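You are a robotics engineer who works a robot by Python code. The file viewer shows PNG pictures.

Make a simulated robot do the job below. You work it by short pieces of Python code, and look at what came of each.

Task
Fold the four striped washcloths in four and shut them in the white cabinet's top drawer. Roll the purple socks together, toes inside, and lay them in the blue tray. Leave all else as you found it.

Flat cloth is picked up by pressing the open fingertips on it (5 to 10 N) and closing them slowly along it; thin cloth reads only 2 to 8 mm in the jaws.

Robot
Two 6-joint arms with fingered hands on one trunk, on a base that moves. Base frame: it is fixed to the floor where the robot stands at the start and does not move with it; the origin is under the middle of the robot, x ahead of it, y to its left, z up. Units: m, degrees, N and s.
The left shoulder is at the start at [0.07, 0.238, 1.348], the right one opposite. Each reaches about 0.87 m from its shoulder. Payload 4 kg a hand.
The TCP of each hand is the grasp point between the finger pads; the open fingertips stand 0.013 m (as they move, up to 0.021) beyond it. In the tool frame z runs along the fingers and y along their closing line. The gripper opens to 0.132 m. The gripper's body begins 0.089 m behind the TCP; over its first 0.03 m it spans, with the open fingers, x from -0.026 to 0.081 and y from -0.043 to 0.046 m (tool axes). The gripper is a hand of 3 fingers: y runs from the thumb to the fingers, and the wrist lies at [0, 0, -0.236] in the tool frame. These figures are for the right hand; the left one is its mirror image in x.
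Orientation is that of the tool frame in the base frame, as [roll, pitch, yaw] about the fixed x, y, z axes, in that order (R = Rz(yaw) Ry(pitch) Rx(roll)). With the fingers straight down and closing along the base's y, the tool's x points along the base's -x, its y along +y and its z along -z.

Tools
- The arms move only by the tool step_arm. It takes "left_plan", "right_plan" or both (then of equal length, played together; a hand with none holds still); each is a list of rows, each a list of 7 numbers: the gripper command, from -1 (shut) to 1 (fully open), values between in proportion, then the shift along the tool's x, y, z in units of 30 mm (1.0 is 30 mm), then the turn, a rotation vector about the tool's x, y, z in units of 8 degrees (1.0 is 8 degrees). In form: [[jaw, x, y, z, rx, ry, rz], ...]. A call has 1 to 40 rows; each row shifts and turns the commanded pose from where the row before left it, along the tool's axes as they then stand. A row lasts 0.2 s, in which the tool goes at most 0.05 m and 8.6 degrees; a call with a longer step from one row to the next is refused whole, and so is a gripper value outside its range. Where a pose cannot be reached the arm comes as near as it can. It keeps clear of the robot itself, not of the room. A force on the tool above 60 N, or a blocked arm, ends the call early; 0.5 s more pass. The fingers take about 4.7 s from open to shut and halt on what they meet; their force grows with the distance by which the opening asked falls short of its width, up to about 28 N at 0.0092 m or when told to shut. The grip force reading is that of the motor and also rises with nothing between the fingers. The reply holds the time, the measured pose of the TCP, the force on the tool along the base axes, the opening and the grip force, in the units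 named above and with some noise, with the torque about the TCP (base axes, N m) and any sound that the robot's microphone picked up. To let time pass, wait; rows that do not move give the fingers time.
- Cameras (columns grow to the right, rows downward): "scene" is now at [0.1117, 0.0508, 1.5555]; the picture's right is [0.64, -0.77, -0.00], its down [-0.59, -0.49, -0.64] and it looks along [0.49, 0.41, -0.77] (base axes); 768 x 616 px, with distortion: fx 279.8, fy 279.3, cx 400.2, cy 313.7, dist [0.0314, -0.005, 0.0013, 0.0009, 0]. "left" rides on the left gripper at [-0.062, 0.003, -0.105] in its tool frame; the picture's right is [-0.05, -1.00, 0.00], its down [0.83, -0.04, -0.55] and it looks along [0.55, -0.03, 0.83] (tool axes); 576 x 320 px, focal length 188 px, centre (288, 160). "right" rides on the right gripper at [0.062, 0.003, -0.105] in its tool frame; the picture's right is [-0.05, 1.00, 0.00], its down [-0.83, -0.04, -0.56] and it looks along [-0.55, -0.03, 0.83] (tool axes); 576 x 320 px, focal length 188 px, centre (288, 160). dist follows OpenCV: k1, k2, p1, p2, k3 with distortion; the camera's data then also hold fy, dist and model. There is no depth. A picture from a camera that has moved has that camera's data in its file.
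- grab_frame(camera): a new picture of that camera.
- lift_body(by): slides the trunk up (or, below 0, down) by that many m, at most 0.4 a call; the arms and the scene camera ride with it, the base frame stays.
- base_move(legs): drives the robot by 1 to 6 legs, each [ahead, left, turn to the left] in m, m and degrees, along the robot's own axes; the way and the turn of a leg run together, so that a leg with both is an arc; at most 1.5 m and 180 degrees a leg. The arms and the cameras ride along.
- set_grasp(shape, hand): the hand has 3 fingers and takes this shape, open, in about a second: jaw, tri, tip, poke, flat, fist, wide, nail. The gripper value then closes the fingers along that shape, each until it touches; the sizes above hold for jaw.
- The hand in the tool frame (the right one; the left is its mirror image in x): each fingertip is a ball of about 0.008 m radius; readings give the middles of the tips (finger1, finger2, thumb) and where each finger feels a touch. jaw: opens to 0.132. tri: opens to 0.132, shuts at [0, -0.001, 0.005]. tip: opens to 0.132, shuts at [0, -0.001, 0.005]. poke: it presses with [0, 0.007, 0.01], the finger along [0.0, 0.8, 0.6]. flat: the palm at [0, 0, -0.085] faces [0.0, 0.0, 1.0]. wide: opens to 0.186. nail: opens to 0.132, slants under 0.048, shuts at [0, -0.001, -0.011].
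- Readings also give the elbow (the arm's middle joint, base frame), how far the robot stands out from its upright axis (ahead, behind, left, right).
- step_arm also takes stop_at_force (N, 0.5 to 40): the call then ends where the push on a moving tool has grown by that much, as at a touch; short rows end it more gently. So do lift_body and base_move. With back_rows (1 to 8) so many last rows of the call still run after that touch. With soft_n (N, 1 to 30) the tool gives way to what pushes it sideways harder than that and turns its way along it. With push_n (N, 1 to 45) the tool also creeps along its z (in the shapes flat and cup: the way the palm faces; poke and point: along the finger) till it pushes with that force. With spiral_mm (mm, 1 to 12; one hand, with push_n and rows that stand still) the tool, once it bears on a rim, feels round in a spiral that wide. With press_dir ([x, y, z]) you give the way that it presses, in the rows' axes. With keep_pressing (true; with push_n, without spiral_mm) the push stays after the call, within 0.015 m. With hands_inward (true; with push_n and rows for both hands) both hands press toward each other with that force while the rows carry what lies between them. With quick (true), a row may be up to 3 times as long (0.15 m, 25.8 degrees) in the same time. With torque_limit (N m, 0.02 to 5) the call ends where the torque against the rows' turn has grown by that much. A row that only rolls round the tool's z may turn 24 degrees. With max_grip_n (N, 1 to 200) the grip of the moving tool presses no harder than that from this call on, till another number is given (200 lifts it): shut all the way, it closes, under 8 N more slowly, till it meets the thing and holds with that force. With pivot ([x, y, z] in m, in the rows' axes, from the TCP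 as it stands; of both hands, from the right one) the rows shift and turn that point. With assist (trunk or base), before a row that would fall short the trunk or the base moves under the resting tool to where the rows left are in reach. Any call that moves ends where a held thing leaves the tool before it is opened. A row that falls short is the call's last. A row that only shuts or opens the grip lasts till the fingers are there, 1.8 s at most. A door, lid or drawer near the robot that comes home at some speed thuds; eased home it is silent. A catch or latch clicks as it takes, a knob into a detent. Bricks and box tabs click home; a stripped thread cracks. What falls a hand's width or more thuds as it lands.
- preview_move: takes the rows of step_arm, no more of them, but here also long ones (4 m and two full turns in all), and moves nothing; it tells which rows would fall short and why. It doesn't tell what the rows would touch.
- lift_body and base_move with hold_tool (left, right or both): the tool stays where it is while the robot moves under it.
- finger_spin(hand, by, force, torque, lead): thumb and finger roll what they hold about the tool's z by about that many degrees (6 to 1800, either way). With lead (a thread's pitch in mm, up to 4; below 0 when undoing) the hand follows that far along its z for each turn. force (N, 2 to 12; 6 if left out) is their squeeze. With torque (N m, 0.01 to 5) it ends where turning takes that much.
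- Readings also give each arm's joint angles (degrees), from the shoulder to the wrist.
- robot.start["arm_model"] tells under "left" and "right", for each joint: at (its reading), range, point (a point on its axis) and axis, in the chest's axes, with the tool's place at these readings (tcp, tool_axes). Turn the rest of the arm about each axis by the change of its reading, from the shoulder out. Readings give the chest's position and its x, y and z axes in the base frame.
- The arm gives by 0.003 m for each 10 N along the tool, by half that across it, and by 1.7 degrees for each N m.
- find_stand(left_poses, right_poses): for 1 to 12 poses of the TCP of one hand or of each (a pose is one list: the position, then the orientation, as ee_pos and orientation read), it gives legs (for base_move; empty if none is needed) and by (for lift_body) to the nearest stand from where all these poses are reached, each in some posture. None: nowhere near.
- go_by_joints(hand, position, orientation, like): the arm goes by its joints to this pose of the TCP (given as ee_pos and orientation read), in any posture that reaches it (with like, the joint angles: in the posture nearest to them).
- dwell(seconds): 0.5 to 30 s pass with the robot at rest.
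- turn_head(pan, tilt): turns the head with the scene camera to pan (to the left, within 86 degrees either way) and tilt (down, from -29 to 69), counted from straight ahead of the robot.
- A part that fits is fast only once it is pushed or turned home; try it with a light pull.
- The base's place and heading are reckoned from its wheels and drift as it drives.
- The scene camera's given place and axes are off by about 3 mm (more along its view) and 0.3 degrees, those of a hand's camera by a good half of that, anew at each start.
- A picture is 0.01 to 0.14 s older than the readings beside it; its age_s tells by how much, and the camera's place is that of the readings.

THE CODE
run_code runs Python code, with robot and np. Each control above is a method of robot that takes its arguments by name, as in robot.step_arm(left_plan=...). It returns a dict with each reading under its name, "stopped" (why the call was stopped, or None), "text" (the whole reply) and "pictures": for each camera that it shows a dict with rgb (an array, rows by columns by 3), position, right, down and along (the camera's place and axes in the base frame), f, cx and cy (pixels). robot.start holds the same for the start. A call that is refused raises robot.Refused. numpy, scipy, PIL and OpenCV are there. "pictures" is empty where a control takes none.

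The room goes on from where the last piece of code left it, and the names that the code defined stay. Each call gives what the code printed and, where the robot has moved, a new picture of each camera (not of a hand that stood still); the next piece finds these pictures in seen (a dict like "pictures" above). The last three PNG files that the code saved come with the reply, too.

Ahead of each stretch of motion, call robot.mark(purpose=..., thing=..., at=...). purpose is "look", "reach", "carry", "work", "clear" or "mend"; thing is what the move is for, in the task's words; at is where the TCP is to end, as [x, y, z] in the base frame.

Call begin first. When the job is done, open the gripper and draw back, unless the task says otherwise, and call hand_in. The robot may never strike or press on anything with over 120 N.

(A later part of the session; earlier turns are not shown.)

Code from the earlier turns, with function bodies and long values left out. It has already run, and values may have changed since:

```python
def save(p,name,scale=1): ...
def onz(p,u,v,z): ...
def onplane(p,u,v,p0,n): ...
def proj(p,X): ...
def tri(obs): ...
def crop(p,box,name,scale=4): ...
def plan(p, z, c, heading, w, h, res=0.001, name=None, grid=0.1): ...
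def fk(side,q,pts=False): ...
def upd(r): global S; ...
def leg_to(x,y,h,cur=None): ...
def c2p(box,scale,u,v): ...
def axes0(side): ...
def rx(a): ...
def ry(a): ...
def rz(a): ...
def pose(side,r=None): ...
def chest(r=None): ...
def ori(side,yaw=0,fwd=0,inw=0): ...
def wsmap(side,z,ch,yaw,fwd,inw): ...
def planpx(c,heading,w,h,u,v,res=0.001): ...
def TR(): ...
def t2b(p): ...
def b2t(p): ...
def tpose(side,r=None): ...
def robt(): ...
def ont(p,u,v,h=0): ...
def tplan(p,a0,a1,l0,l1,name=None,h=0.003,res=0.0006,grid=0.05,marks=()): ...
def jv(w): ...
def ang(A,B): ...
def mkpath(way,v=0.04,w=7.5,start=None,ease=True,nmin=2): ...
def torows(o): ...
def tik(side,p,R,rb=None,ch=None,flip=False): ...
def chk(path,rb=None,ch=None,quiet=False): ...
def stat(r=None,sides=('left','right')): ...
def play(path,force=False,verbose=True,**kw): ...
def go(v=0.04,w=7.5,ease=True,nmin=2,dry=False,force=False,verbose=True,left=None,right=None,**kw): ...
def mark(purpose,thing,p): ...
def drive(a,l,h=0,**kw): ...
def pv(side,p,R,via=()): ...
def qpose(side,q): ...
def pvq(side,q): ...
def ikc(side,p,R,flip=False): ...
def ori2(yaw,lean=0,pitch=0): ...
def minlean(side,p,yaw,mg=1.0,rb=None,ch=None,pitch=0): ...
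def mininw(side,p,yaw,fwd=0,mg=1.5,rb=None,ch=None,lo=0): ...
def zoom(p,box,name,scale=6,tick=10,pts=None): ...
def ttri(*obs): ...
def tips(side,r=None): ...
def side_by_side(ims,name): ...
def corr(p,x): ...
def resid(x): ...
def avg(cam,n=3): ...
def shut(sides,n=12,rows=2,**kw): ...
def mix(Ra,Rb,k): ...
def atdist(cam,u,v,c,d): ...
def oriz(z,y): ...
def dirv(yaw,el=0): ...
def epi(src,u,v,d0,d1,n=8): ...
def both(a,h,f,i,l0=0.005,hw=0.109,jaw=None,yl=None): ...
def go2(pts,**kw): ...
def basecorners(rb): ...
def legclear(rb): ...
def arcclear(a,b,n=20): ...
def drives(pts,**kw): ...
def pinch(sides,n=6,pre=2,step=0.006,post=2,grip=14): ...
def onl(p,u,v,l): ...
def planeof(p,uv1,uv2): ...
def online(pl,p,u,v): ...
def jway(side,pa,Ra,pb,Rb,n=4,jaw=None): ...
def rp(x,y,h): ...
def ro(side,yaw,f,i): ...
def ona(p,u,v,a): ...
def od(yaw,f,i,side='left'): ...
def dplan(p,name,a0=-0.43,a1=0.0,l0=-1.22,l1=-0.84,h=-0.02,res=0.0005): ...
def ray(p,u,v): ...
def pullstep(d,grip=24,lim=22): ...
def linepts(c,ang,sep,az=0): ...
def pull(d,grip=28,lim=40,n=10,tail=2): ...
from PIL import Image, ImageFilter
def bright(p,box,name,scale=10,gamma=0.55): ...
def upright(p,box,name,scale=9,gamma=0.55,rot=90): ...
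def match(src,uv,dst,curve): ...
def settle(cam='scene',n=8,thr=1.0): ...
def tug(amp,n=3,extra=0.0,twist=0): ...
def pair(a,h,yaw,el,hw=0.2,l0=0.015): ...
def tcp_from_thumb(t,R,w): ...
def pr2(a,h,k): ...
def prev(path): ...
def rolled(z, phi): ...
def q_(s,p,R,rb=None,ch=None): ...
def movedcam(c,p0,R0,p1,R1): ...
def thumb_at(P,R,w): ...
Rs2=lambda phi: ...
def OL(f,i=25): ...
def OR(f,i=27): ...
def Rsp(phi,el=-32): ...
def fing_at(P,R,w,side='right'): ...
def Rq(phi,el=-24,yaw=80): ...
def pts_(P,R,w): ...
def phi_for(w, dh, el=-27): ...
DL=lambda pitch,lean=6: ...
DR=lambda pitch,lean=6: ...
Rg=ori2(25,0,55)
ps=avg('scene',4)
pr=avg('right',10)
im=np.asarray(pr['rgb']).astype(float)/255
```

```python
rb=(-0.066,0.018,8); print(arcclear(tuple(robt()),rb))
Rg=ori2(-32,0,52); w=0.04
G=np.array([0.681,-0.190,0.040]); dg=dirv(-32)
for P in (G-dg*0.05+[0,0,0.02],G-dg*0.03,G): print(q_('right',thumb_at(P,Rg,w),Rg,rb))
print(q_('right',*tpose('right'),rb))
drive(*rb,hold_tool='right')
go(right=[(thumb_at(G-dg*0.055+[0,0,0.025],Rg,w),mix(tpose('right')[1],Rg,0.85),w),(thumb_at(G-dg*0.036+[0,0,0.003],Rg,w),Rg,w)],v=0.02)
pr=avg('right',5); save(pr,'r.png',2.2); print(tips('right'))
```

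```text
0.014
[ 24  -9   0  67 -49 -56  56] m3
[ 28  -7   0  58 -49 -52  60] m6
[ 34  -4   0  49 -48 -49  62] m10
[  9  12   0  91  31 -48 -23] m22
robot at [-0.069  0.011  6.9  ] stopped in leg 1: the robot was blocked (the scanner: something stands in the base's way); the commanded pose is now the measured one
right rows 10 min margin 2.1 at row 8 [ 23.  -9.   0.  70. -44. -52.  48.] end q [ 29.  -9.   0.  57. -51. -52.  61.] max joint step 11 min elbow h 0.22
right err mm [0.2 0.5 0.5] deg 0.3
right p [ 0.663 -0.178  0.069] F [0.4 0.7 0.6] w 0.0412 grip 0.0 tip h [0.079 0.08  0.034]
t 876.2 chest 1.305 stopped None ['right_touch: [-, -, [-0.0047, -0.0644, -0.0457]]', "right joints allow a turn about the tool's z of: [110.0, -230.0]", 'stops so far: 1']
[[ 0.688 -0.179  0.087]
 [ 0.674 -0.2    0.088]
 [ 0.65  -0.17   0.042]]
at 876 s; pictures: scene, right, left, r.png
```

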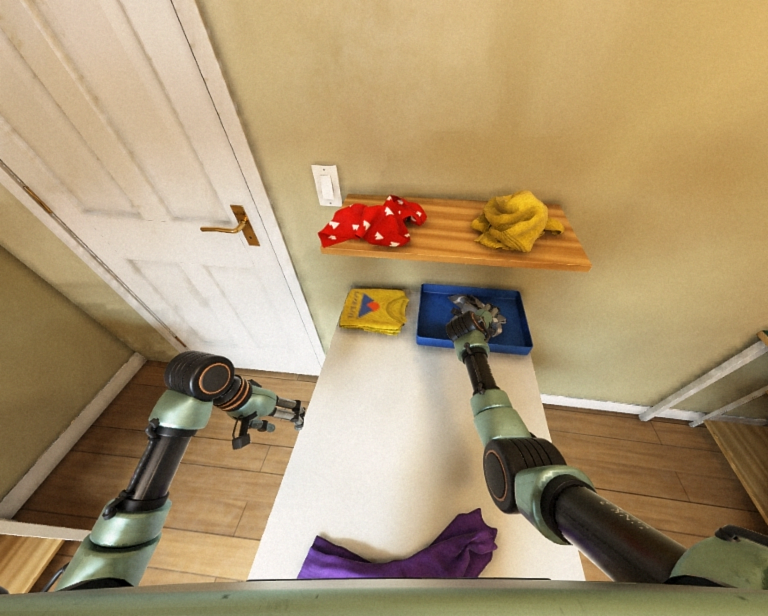

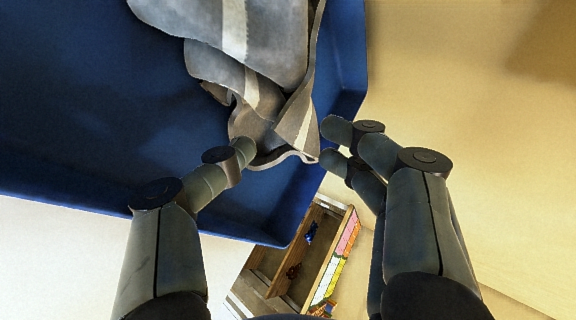

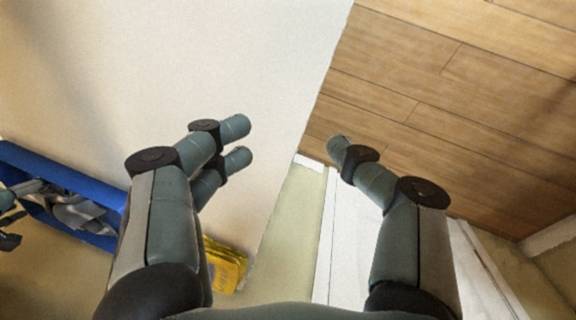

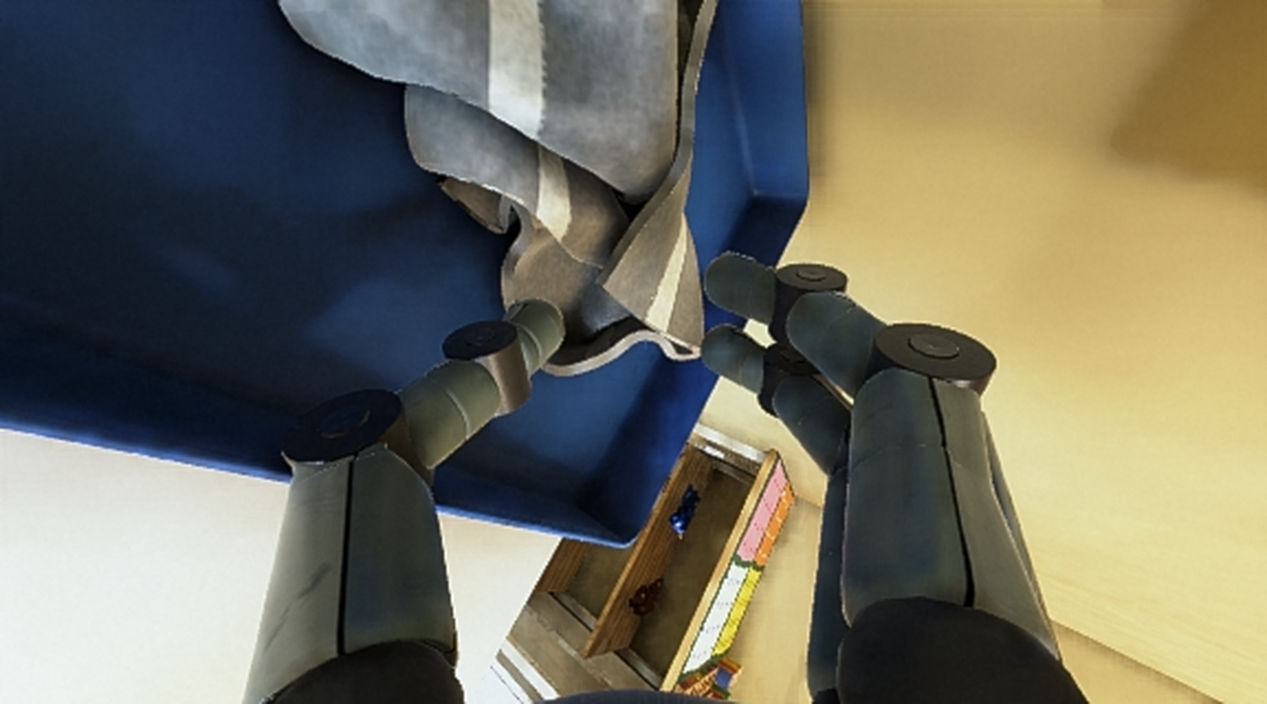

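```python
print(proj(pr,t2b([0.665,-0.177,0.054])),proj(pr,t2b([0.675,-0.208,0.059])))
Rg=ori2(-32,0,46)
go(right=[(thumb_at(G-dg*0.022+[0,0,0.003],Rg,w),Rg,w),(thumb_at(G+[0,0,0.002],Rg,w),Rg,w)],v=0.008,w=3)
pr=avg('right',3); zoom(pr,(190,40,400,220),'r.png',5); print(tips('right'))
```

```text
[[271.479 139.731]] [[298.751 151.9  ]]
right rows 7 min margin 4.5 at row 1 [ 30.  -8.   0.  56. -50. -53.  60.] end q [ 39.  -5.   0.  43. -41. -52.  58.] max joint step 4 min elbow h 0.27
right err mm [ 0.1 -0.2 -0.6] deg 0.5
right p [ 0.696 -0.199  0.065] F [-0.6  0.9  0.1] w 0.0412 grip 0.1 tip h [0.073 0.074 0.032]
t 877.8 chest 1.305 stopped None ["right joints allow a turn about the tool's z of: [110.0, -220.0]", 'stops so far: 1']
[[ 0.722 -0.201  0.081]
 [ 0.708 -0.222  0.082]
 [ 0.68  -0.19   0.04 ]]
at 878 s; pictures: scene, right, r.png
```

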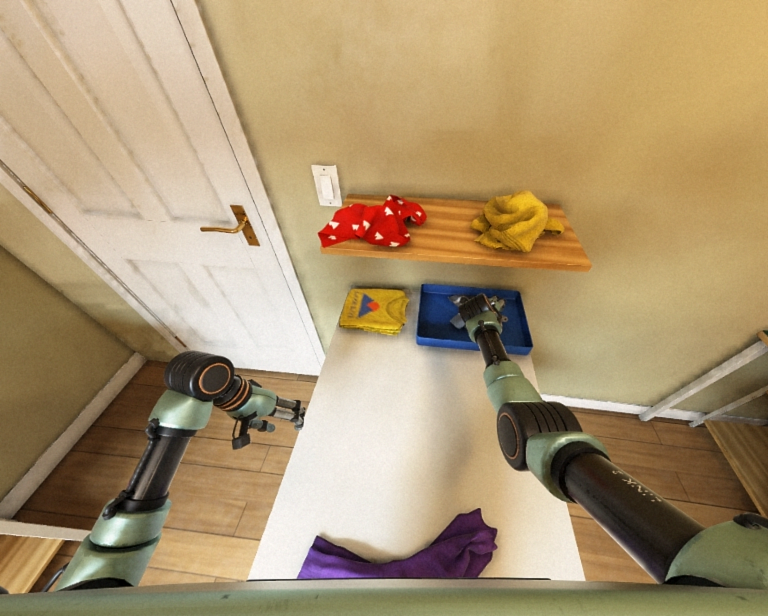

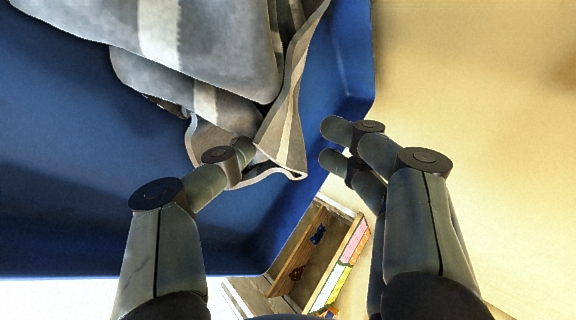

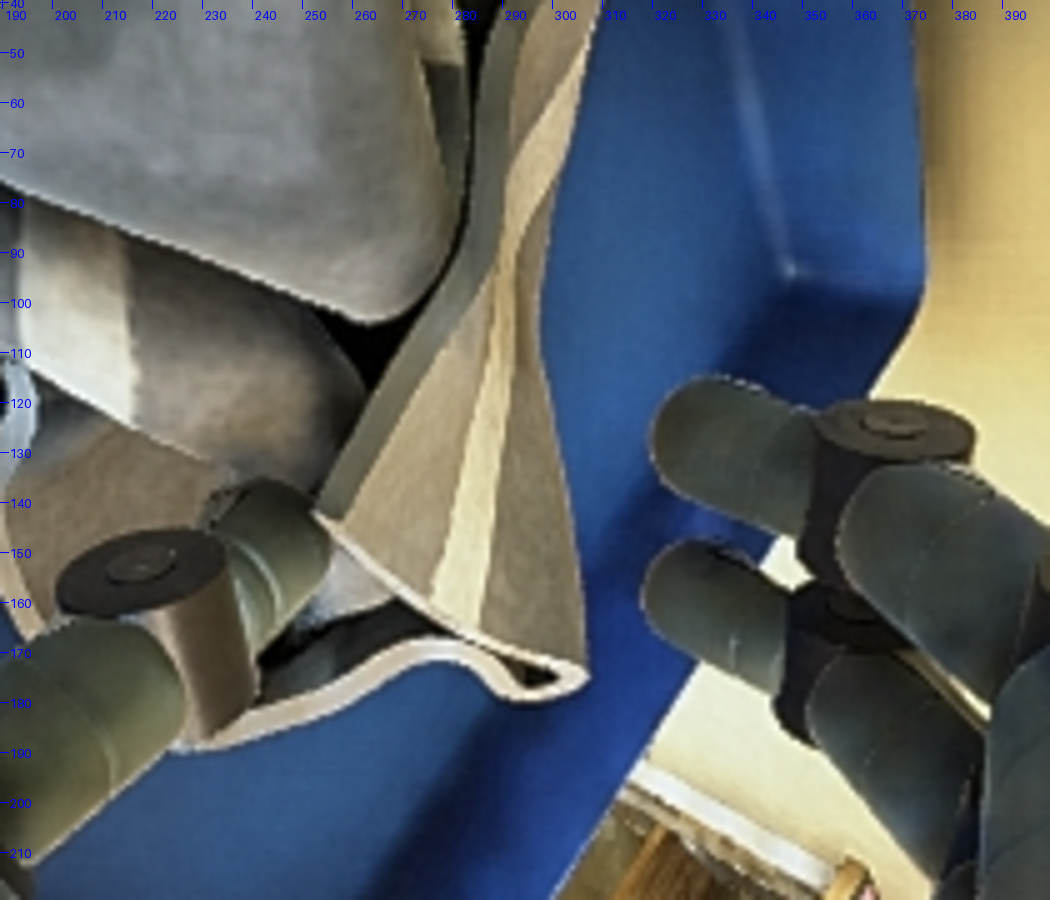

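```python
pr1=avg('right',5)
for h in (0.044,0.05,0.056): print(h,ont(pr1,253,142,h),ont(pr1,279,162.5,h+0.005),ont(pr1,306,175,h+0.004))
print(proj(pr1,t2b([0.665,-0.177,0.054])),proj(pr1,t2b([0.675,-0.208,0.059])),proj(pr1,t2b([0.687,-0.243,0.058])))
print(ttri((ps,451.5,319),(pr1,253,142)),ttri((ps,460.5,315.5),(pr1,279,162.5)),ttri((ps,471,313),(pr1,306,175)))
print(b2t(pr1['position']))
pl=avg('left',4); zoom(pl,(0,140,140,270),'l.png',7)
```

```text
0.044 [ 0.687 -0.191  0.044] [ 0.689 -0.22   0.049] [ 0.7   -0.268  0.048]
0.05 [ 0.686 -0.186  0.05 ] [ 0.687 -0.213  0.055] [ 0.698 -0.257  0.054]
0.056 [ 0.684 -0.18   0.056] [ 0.686 -0.205  0.061] [ 0.696 -0.247  0.06 ]
[[227.183 164.564]] [[269.689 175.943]] [[296.937 180.605]]
(array([ 0.683, -0.185,  0.042]), array([ 2.1, 10.6])) (array([ 0.685, -0.21 ,  0.054]), array([1. , 4.6])) (array([ 0.693, -0.244,  0.058]), array([1.1, 4.3]))
[ 0.666 -0.106  0.141]
at 878 s; pictures: l.png
```

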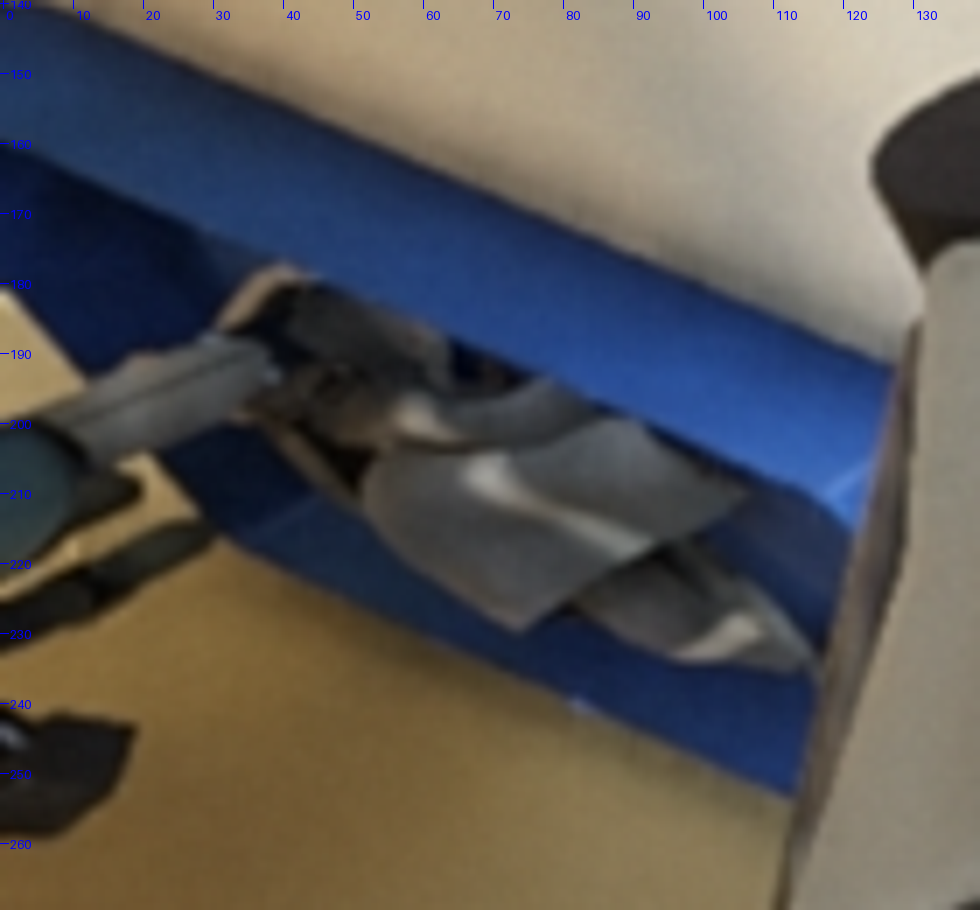

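```python
G=np.array([0.699,-0.198,0.039])
go(right=[(thumb_at(G,Rg,w),Rg,w)],v=0.006,w=3)
pr=avg('right',3); zoom(pr,(190,60,400,220),'r.png',5); print(tips('right'))
```

```text
right rows 6 min margin 11.1 at row 1 [ 40.  -5.   0.  42. -42. -52.  59.] end q [ 46.  -3.   0.  31. -43. -47.  62.] max joint step 3 min elbow h 0.30
right err mm [0.2 0.2 0.3] deg 0.3
right p [ 0.714 -0.207  0.063] F [-0.6  0.6  0.2] w 0.0412 grip 0.1 tip h [0.071 0.072 0.03 ]
t 879.5 chest 1.305 stopped None ["right joints allow a turn about the tool's z of: [110.0, -230.0]", 'stops so far: 1']
[[ 0.74  -0.209  0.079]
 [ 0.726 -0.229  0.08 ]
 [ 0.698 -0.197  0.038]]
at 880 s; pictures: scene, right, r.png
```

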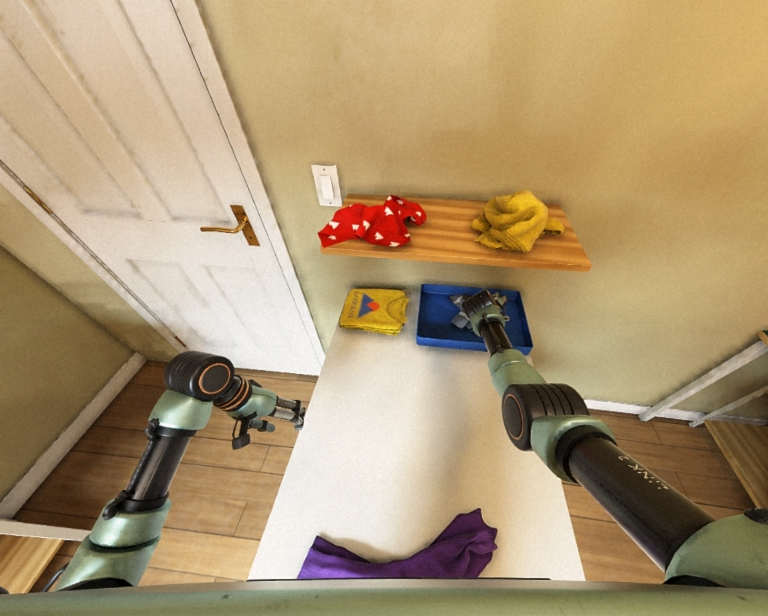

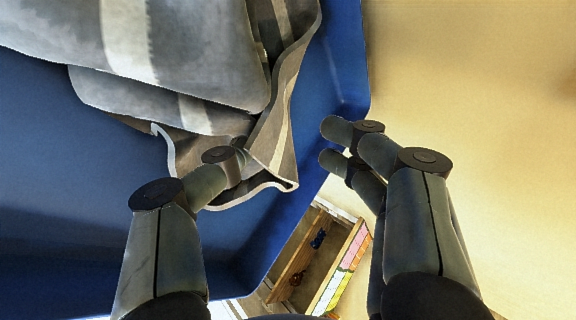

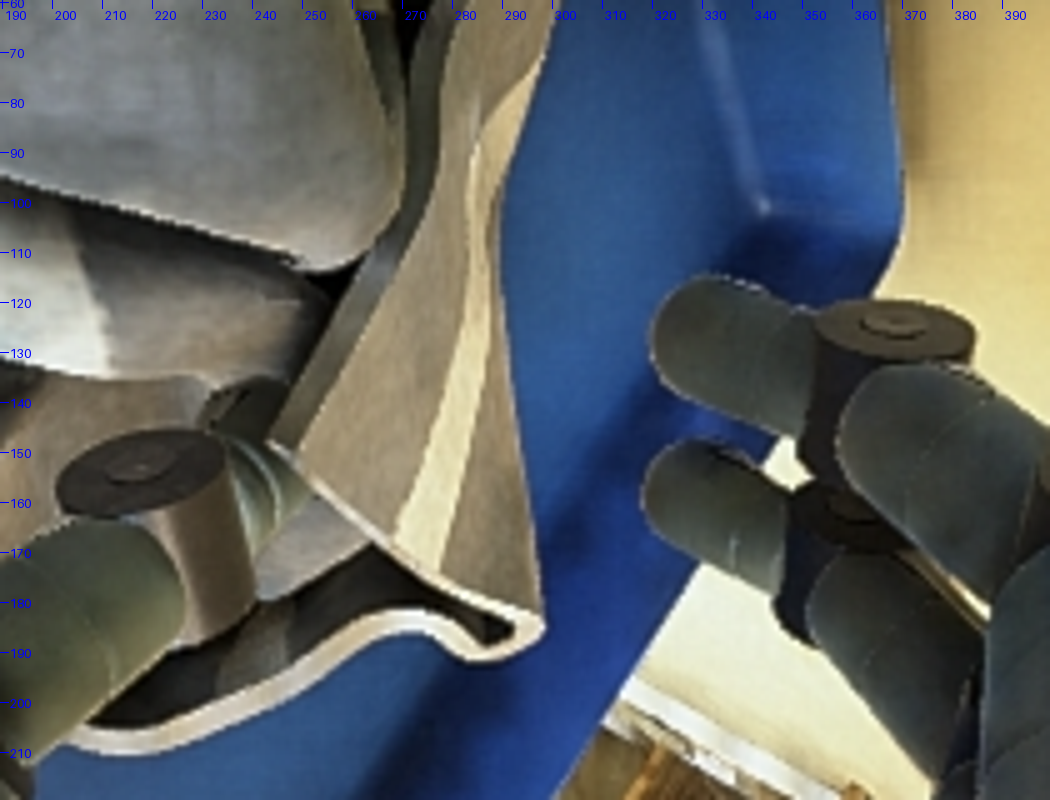

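```python
for a,b in (((253,142),(243.3,148)),((279,162.5),(273,172)),((306,175),(298,185)),((264,104),(255,113.5))):
    print(ttri((pr1,*a),(pr,*b)))
print(ont(pr,243.3,148,0.05),ont(pr,243.3,148,0.055))
```

```text
(array([ 0.712, -0.286, -0.068]), array([1.5, 1.5]))
(array([ 0.713, -0.341, -0.048]), array([0.4, 0.5]))
(array([ 0.712, -0.322,  0.016]), array([0.6, 0.7]))
(array([ 0.75 , -0.245, -0.043]), array([0.7, 0.7]))
[ 0.696 -0.188  0.05 ] [ 0.695 -0.183  0.055]
at 880 s; pictures: none, as the robot has not moved
```

```python
G2=np.array([0.706,-0.206,0.045])
go(right=[(thumb_at(G+[0.002,-0.003,0.005],Rg,0.034),Rg,0.034),(thumb_at(G2,Rg,0.018),Rg,0.018)],v=0.004,w=3,ease=False)
pr=avg('right',2); zoom(pr,(190,60,400,220),'r0.png',5)
go(right=[(thumb_at(G2+[0,0,0.002],Rg,0.003),Rg,0.0)],v=0.003,ease=False,max_grip_n=13)
shut(('right',),13)
pr=avg('right',3); zoom(pr,(190,60,400,220),'r.png',5); print(tips('right'))
```

```text
right rows 4 min margin 10.5 at row 4 [ 46.  -3.   0.  30. -43. -47.  62.] end q [ 46.  -3.   0.  30. -43. -47.  62.] max joint step 2 min elbow h 0.32
right err mm [ 0.3  0.3 -0.6] deg 0.3
right p [ 0.714 -0.211  0.06 ] F [-0.6  0.7  0.3] w 0.0235 grip 1.7 tip h [0.062 0.062 0.035]
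t 880.8 chest 1.305 stopped None ["right joints allow a turn about the tool's z of: [110.0, -230.0]", 'stops so far: 1']
right rows 3 min margin 11.0 at row 1 [ 46.  -3.   0.  31. -43. -47.  62.] end q [ 45.  -3.   0.  32. -43. -47.  62.] max joint step 1 min elbow h 0.32
right err mm [-0.4 -0.1  0.1] deg 0.4
right p [ 0.709 -0.208  0.057] F [-0.6  0.6  0.2] w 0.0 grip 0.1 tip h [0.05  0.052 0.039]
t 882.8 chest 1.305 stopped None ["right joints allow a turn about the tool's z of: [110.0, -230.0]", 'stops so far: 1']
right p [ 0.709 -0.208  0.057] F [-0.5  0.7  0.2] w 0.0 grip 13.1 tip h [0.049 0.051 0.038]
t 883.4 chest 1.305 stopped None ['left_mean force: [-1.19, 0.52, 0.29]', 'right_mean force: [-0.51, -0.55, 0.23]', "right joints allow a turn about the tool's z of: [110.0, -230.0]", 'stops so far: 1']
[[ 0.724 -0.203  0.057]
 [ 0.712 -0.224  0.059]
 [ 0.707 -0.207  0.046]]
at 883 s; pictures: scene, right, r0.png, r.png
```

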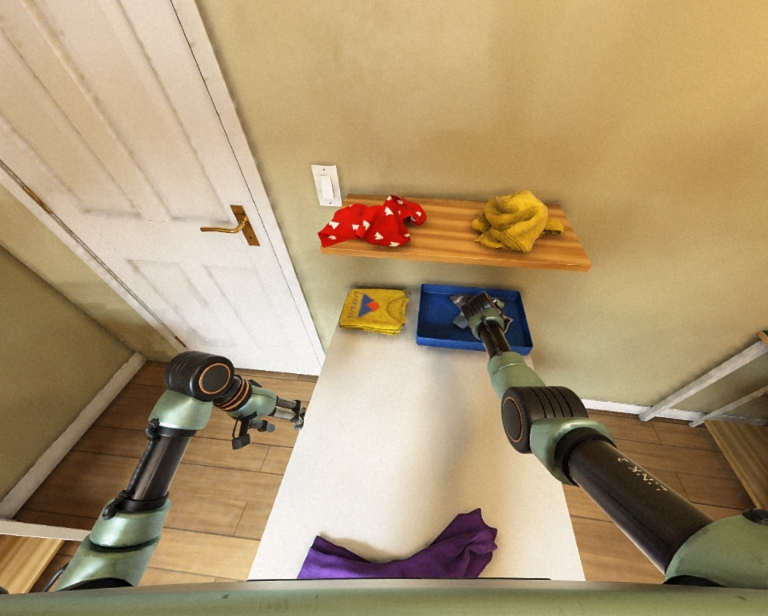

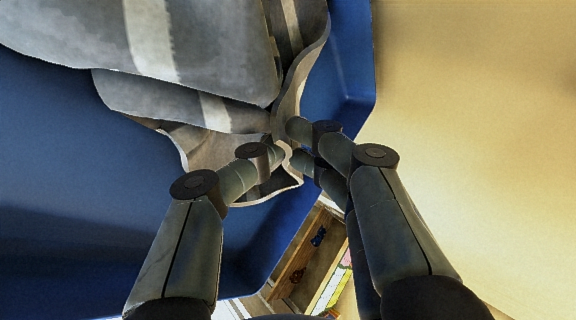

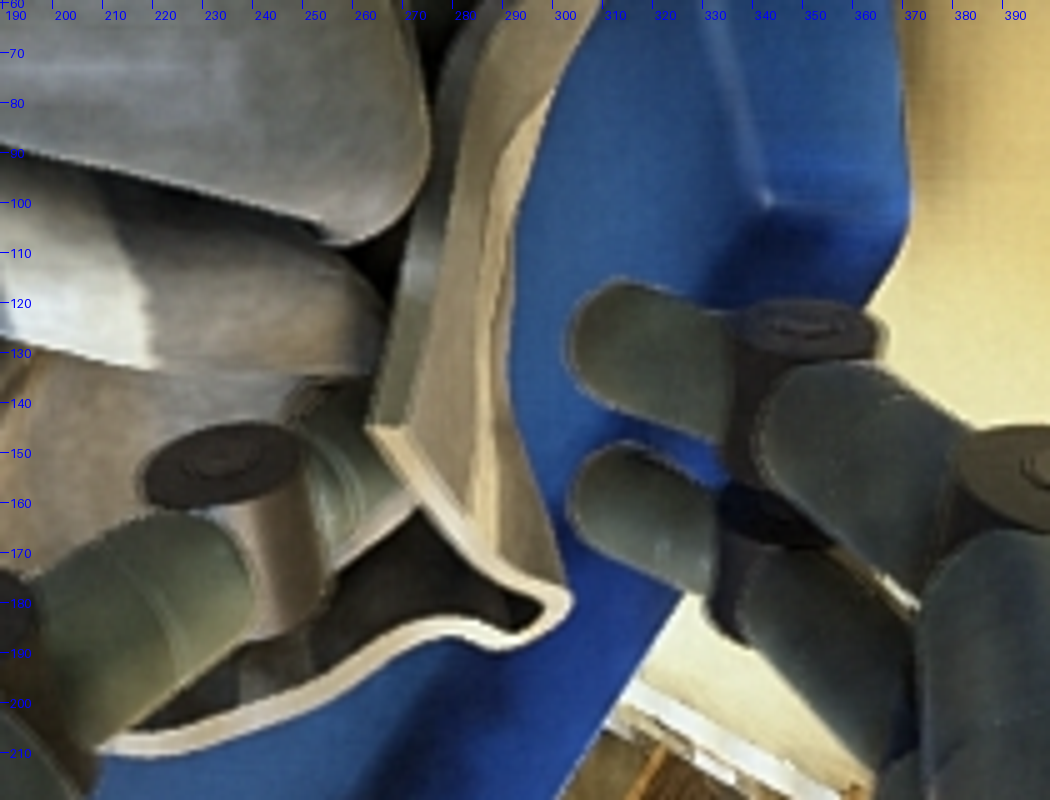

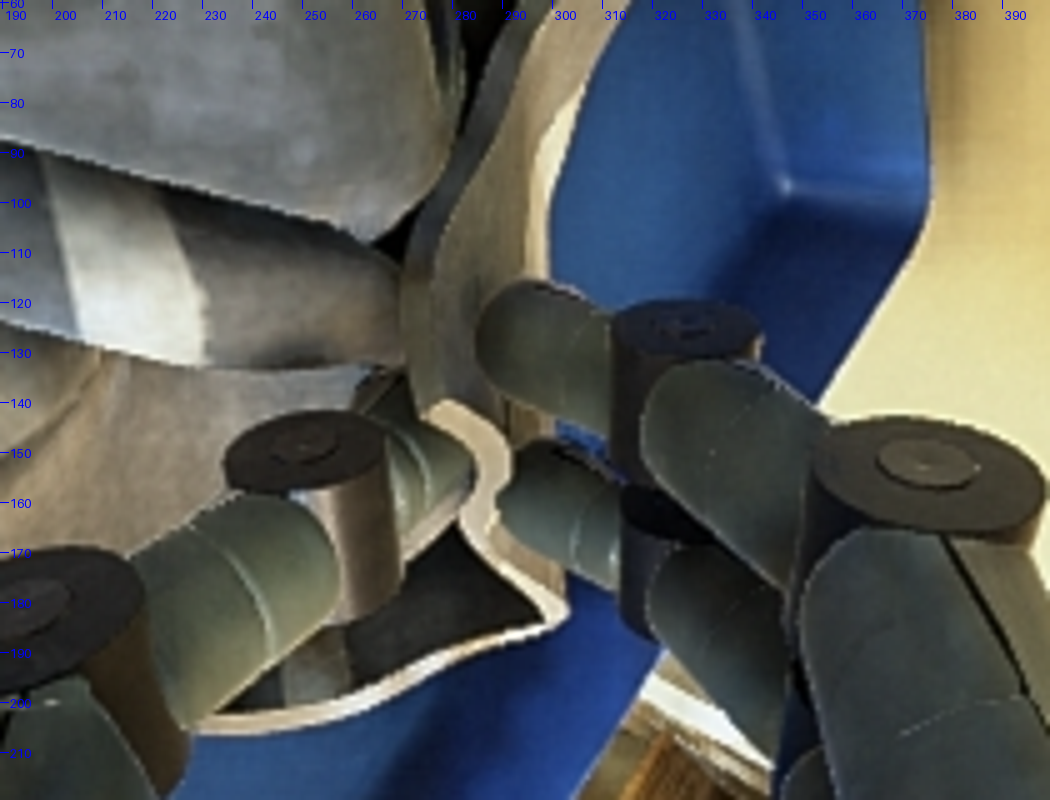

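```python
mark('carry','grey washcloth',[0.40,-0.06,0.39])
RH=ori('right',0,30,45)
way=[([0.695,-0.2,0.105],ori2(-28,0,54),0),([0.62,-0.18,0.175],ori2(-10,0,60),0),([0.52,-0.13,0.235],mix(ori2(0,0,58),RH,0.4),0),([0.41,-0.04,0.27],RH,0)]
path=go(right=way,v=0.022,dry=True)
print([np.round(p-R[:,2]*0.236,2) for p,R,_ in path['right'][::3]])
r=play(path,max_grip_n=13)
ps=avg('scene',3); save(ps,'s.png',1.5)
```

```text
right rows 22 min margin 4.1 at row 7 [ 15.  -5.   0.  90. -28. -51.  27.] end q [  4.  10.   0. 131.  50. -92.  19.] max joint step 10 min elbow h 0.21
[array([ 0.57, -0.12,  0.22]), array([ 0.53, -0.11,  0.24]), array([ 0.47, -0.13,  0.27]), array([ 0.41, -0.15,  0.31]), array([ 0.37, -0.19,  0.36]), array([ 0.35, -0.21,  0.39]), array([ 0.33, -0.21,  0.41]), array([ 0.33, -0.21,  0.42])]
right rows 22 min margin 4.1 at row 7 [ 15.  -5.   0.  90. -28. -51.  27.] end q [  4.  10.   0. 131.  50. -92.  19.] max joint step 10 min elbow h 0.21
right err mm [-1.5 -2.2 -0.4] deg 0.3
right p [ 0.408 -0.042  0.27 ] F [ 0.1 -0.1 -0.5] w 0.0 grip 13.4 tip h [0.268 0.253 0.253]
t 888.3 chest 1.305 stopped None ["right joints allow a turn about the tool's z of: [150.0, -190.0]", 'stops so far: 1']
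at 889 s; pictures: scene, right, s.png
```

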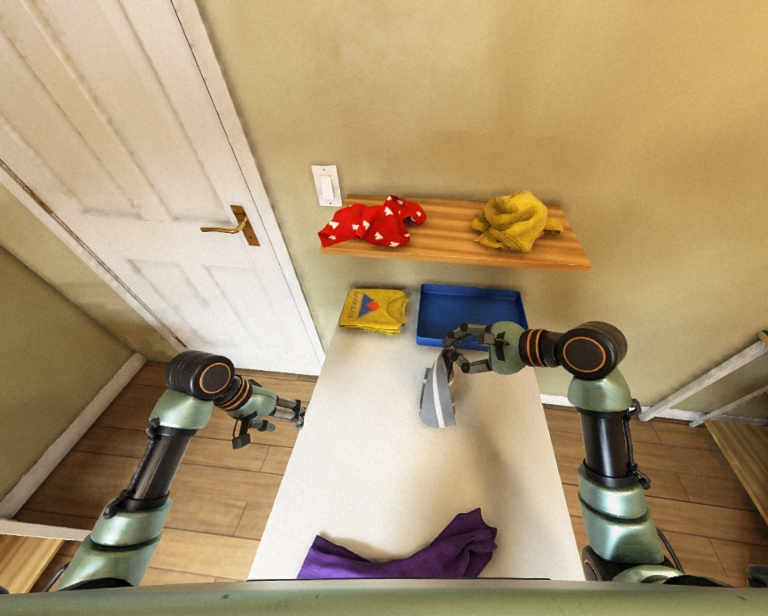

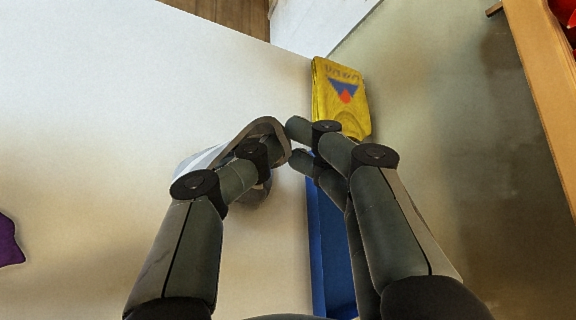

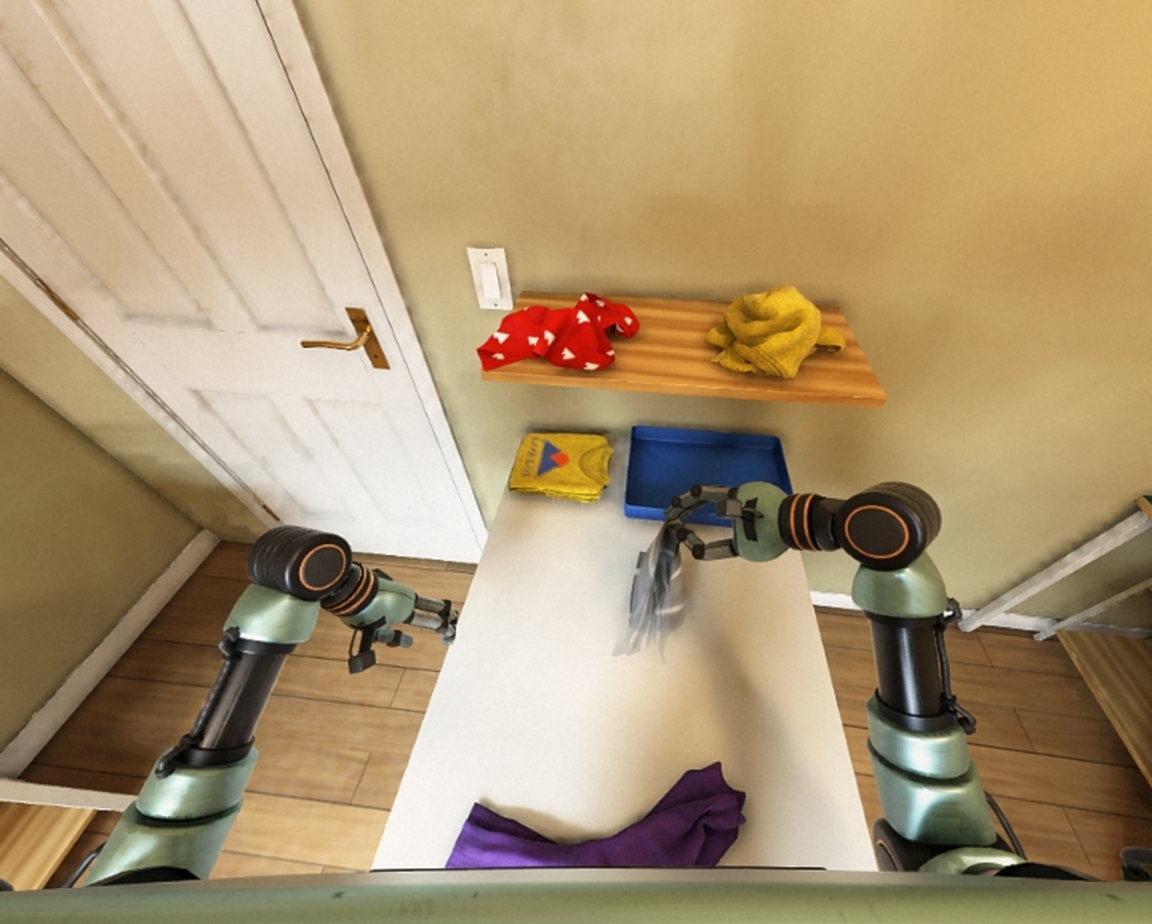

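```python
upd(robot.lift_body(by=0.11))
RV=rolled(dirv(-80,-15),0)
print(q_('left',[0.38,0.14,0.20],RV))
mark('reach','grey washcloth',[0.38,0.14,0.20])
go(left=[([0.38,0.14,0.20],RV,0.045)],v=0.035)
settle('scene',4)
ps=avg('scene',4); pl=avg('left',4); pr=avg('right',2)
zoom(ps,(370,320,510,460),'z.png',7); upright(pl,(120,0,460,320),'l.png',3,0.8,0) if False else save(pl,'l.png',2.2)
```

```text
[  8   9   0  75  84 -87  -6] m18
left rows 16 min margin 3.6 at row 4 [   4.   20.    0.  108.   51. -111.  -50.] end q [  8.   9.   0.  75.  84. -87.  -6.] max joint step 5 min elbow h 0.33
left err mm [-0.2  0.3 -0.1] deg 0.0
left p [0.38 0.14 0.2 ] F [ 2.7  3.8 -0.7] w 0.0459 grip 0.0 tip h [0.203 0.178 0.191]
t 896.7 chest 1.415 stopped None ["left joints allow a turn about the tool's z of: [160.0, -170.0]", 'stops so far: 1']
diff 321; diff 84; diff 215; diff 6;
at 899 s; pictures: scene, right, left, z.png, l.png
```

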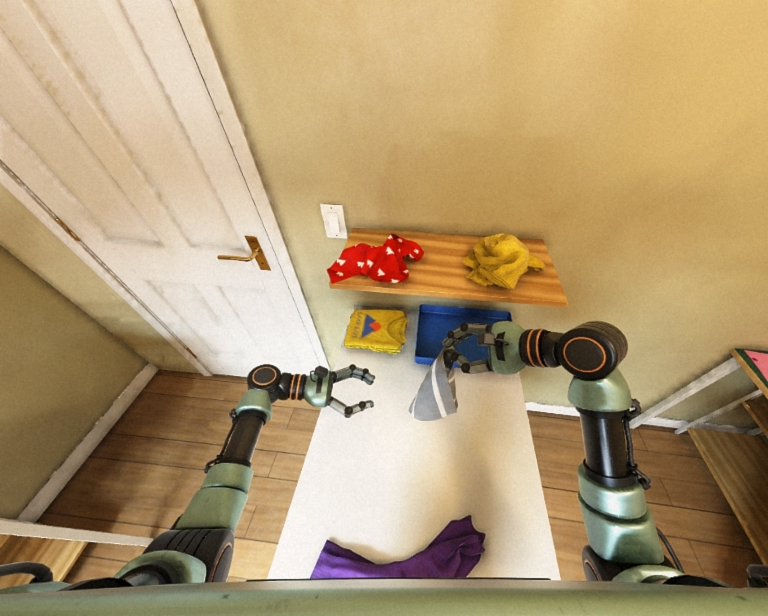

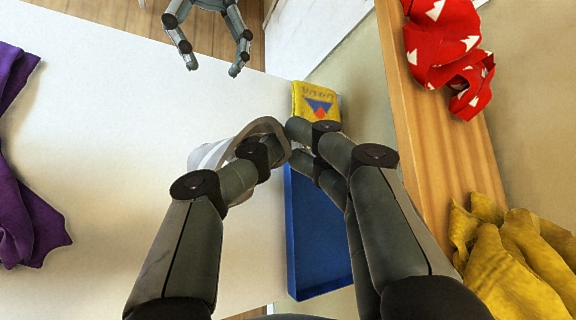

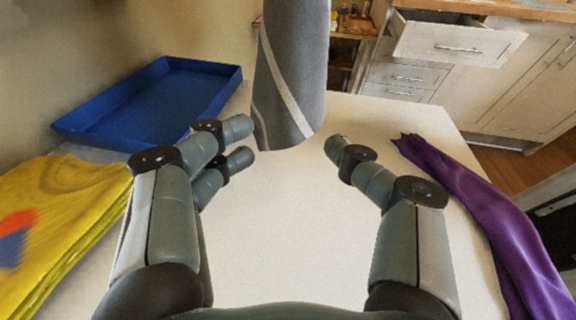

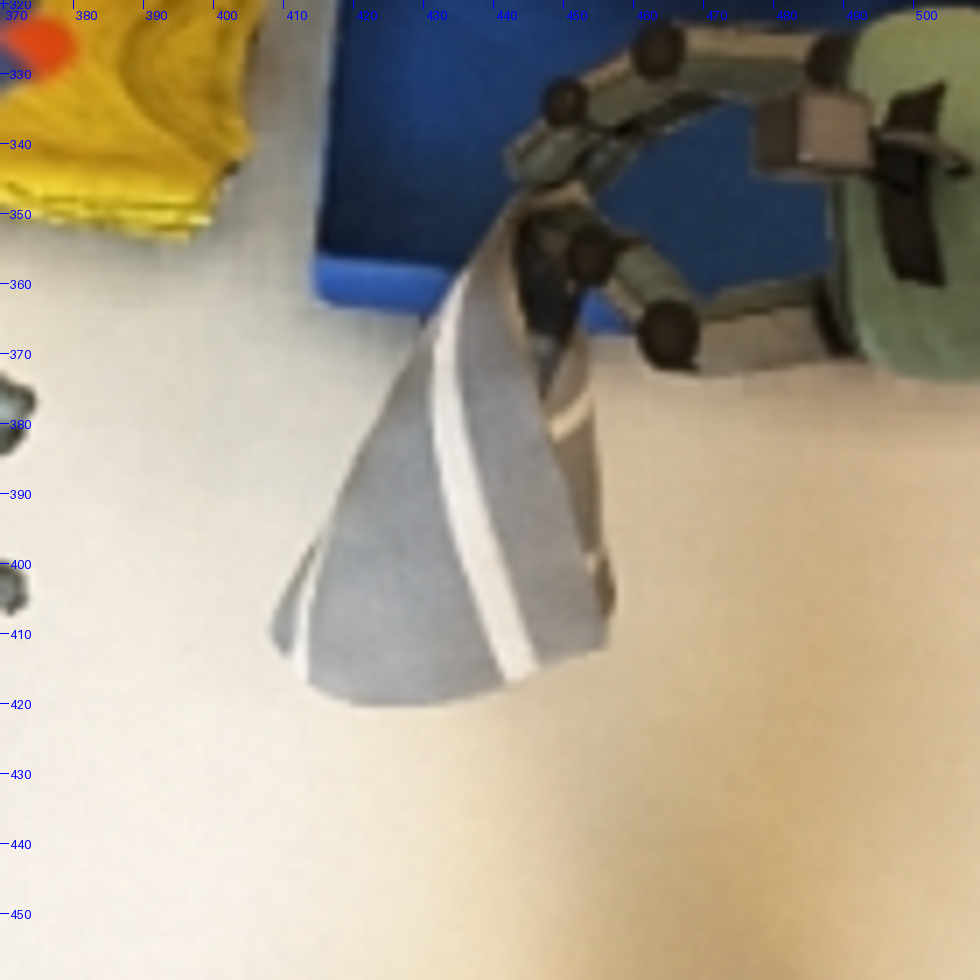

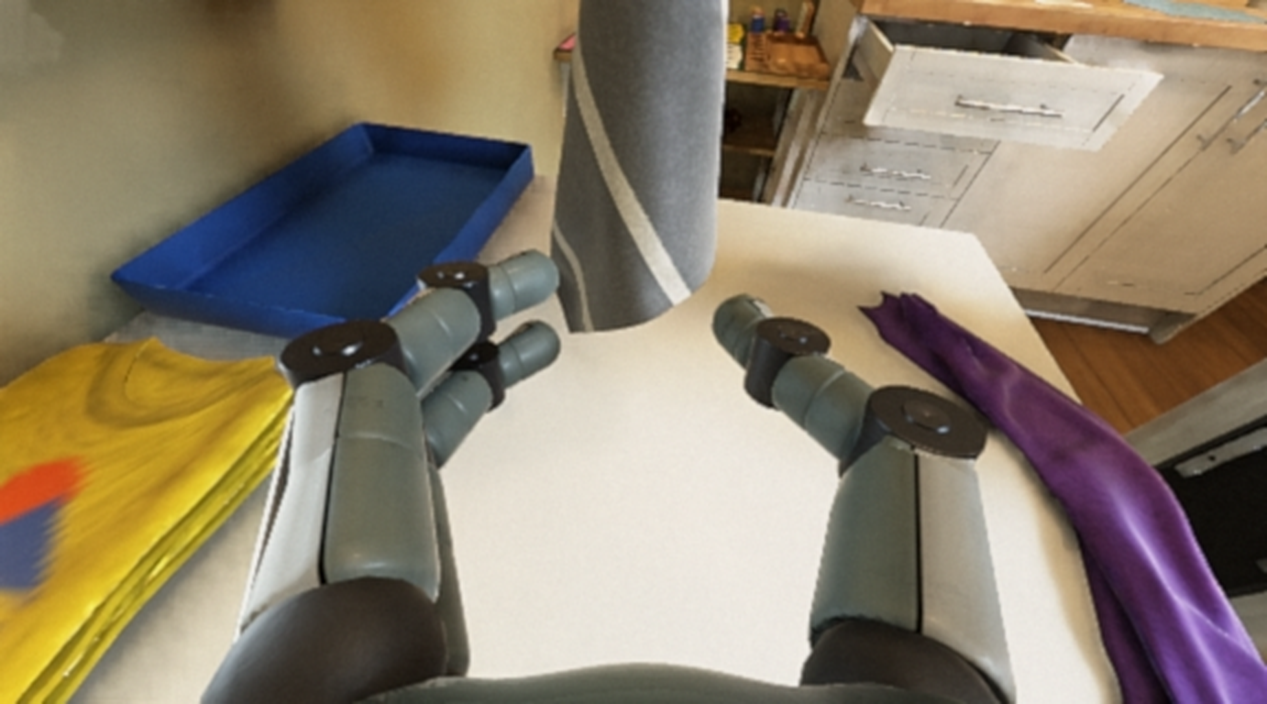

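```python
zoom(pl,(235,0,345,165),'l.png',6); zoom(pr,(175,105,305,215),'r.png',8)
print(tpose('right')[0])
for n,a in dict(s2=((ps,412.5,416.5),(pl,309.5,136)), s3=((ps,410,405),(pl,267,150))).items():
    X,e=ttri(*a); print(n,np.round(X,3),np.round(e,1))
```

```text
[ 0.409 -0.042  0.38 ]
s2 [0.366 0.025 0.113] [0.8 1.4]
s3 [0.42  0.035 0.077] [3.1 5.5]
at 899 s; pictures: l.png, r.png
```

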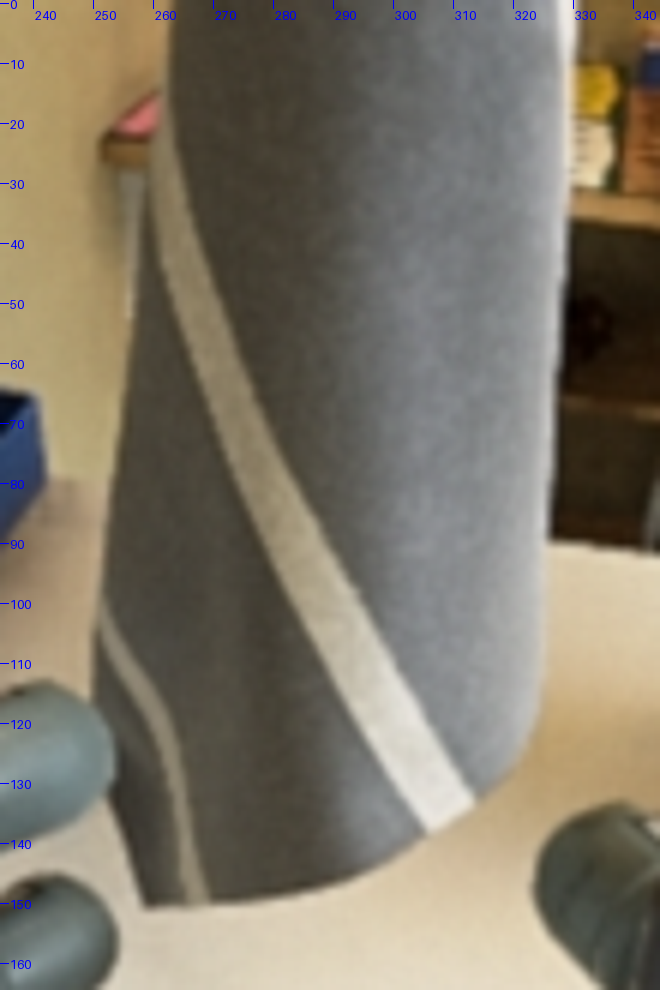

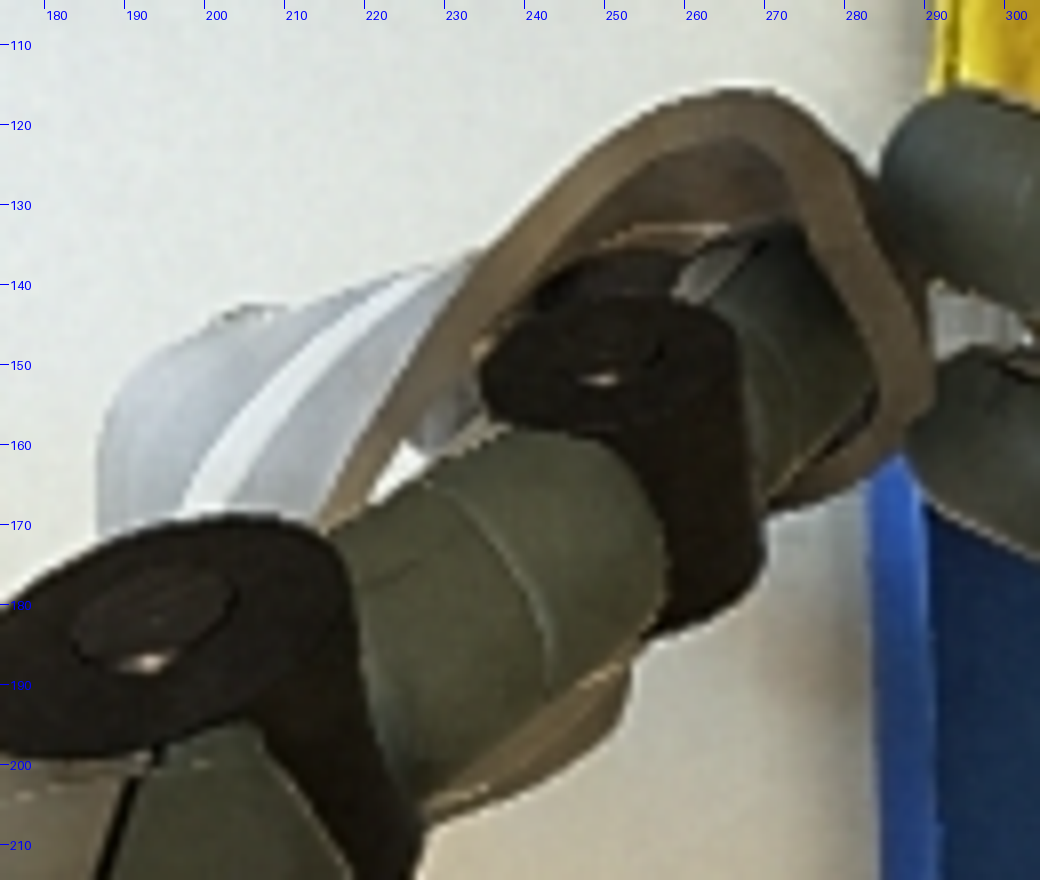

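```python
def ray_at(p,uv,C,L):
    best=None
    for h in np.arange(0.0,0.3,0.002):
        X=ont(p,*uv,h); d=abs(np.linalg.norm(X-C)-L)
        if best is None or d<best[0]: best=(d,X)
    return best[1]
C=tpose('right')[0]; print('A',ray_at(ps,(456,412),C,0.25),'s1',ray_at(ps,(444,416),C,0.253))
for rb,ch,P in ((tuple(robt()),1.415,[0.41,-0.042,0.38]),(tuple(robt()),1.49,[0.42,-0.04,0.37]),((-0.25,0.08,0),1.49,[0.30,-0.02,0.37]),((-0.275,0.12,0),1.49,[0.30,0.03,0.37])):
    print(rb,ch)
    for fwd,inw in ((30,22),(20,22),(10,22),(20,15)):
        print('  ',fwd,inw,q_('right',P,ori('right',-80,fwd,inw),rb,ch))
    print('   L',q_('left',np.array(P)+[-0.02,0.03,-0.23],rolled(dirv(-85,-15),0),rb,ch),q_('left',np.array(P)+[-0.04,0.02,-0.23],rolled(dirv(-60,-15),0),rb,ch))
```

```text
A [ 0.38  -0.085  0.136] s1 [ 0.369 -0.055  0.13 ]
(np.float64(-0.06884159011613457), np.float64(0.010883455300047844), np.float64(6.900000000000006)) 1.415
   30 22 [   7  -28    0  136   -8 -111   72] m-19
   20 22 [  15  -21    0  130   -1 -123   83] m-12
   10 22 [  22  -15    0  123    7 -131   95] m-16
   20 15 [  15  -32    0  129  -23 -120   71] m-23
   L [ 14 -10   0  58  67 -82 -17] m-0 [ -9 -16   0  82  65 -62 -11] m-7
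(np.float64(-0.06884159011613457), np.float64(0.010883455300047844), np.float64(6.900000000000006)) 1.49
   30 22 [ -2 -21   0 128   0 -95  74] m-12
   20 22 [   5  -17    0  123    3 -107   83] m-8
   10 22 [  13  -13    0  116    9 -116   91] m-4
   20 15 [   5  -26    0  122  -13 -106   76] m-17
   L none [  2 -12   0  53  80 -56 -31] m-3
(-0.25, 0.08, 0) 1.49
   30 22 [ 12 -13   0 112  10 -94  77] m-3
   20 22 [  19  -11    0  105   11 -104   82] m-1
   10 22 [  25   -9    0   97   14 -111   88] m2
   20 15 [  19  -17    0  106   -2 -105   79] m-7
   L none [ 13 -12   0  39  89 -48 -36] m-2
(-0.275, 0.12, 0) 1.49
   30 22 [ 16 -13   0 106   9 -93  77] m-4
   20 22 [  23  -12    0   99   10 -102   83] m-1
   10 22 [  29  -10    0   91   13 -109   88] m3
   20 15 [  23  -17    0  100   -2 -102   80] m-6
   L none [ 20 -10   0  29  94 -49 -41] m0
at 899 s; pictures: none, as the robot has not moved
```

```python
for inw in (30,35,40):
    print(inw,q_('right',[0.42,-0.045,0.375],ori('right',-85,28,inw)))
mark('work','grey washcloth',[0.42,-0.045,0.375])
go(right=[([0.42,-0.045,0.375],ori('right',-85,28,38),0)],w=6,max_grip_n=14)
settle('scene',6)
ps=avg('scene',4); pl=avg('left',4); pr=avg('right',2)
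zoom(ps,(370,320,510,460),'z.png',7); save(pl,'l.png',2.2); save(pr,'r.png',2)
```

```text
30 [   9   -9    0  132   20 -110   96] m1
35 [   8   -1    0  131   32 -105  101] m9
40 [  7   6   0 130  43 -99 104] m14
right rows 17 min margin 12.4 at row 8 [  5.   7.   0. 132.  44. -95.  59.] end q [   8.    4.    0.  130.   39. -101.  103.] max joint step 5 min elbow h 0.32
right err mm [ 0.3 -0.3 -0.4] deg 0.3
right p [ 0.42  -0.045  0.375] F [-0.3  0.2 -0.4] w 0.0 grip 13.6 tip h [0.365 0.352 0.367]
t 902.4 chest 1.415 stopped None ["right joints allow a turn about the tool's z of: [60.0, -270.0]", 'stops so far: 1']
diff 501; diff 0;
at 905 s; pictures: scene, right, z.png, l.png, r.png
```

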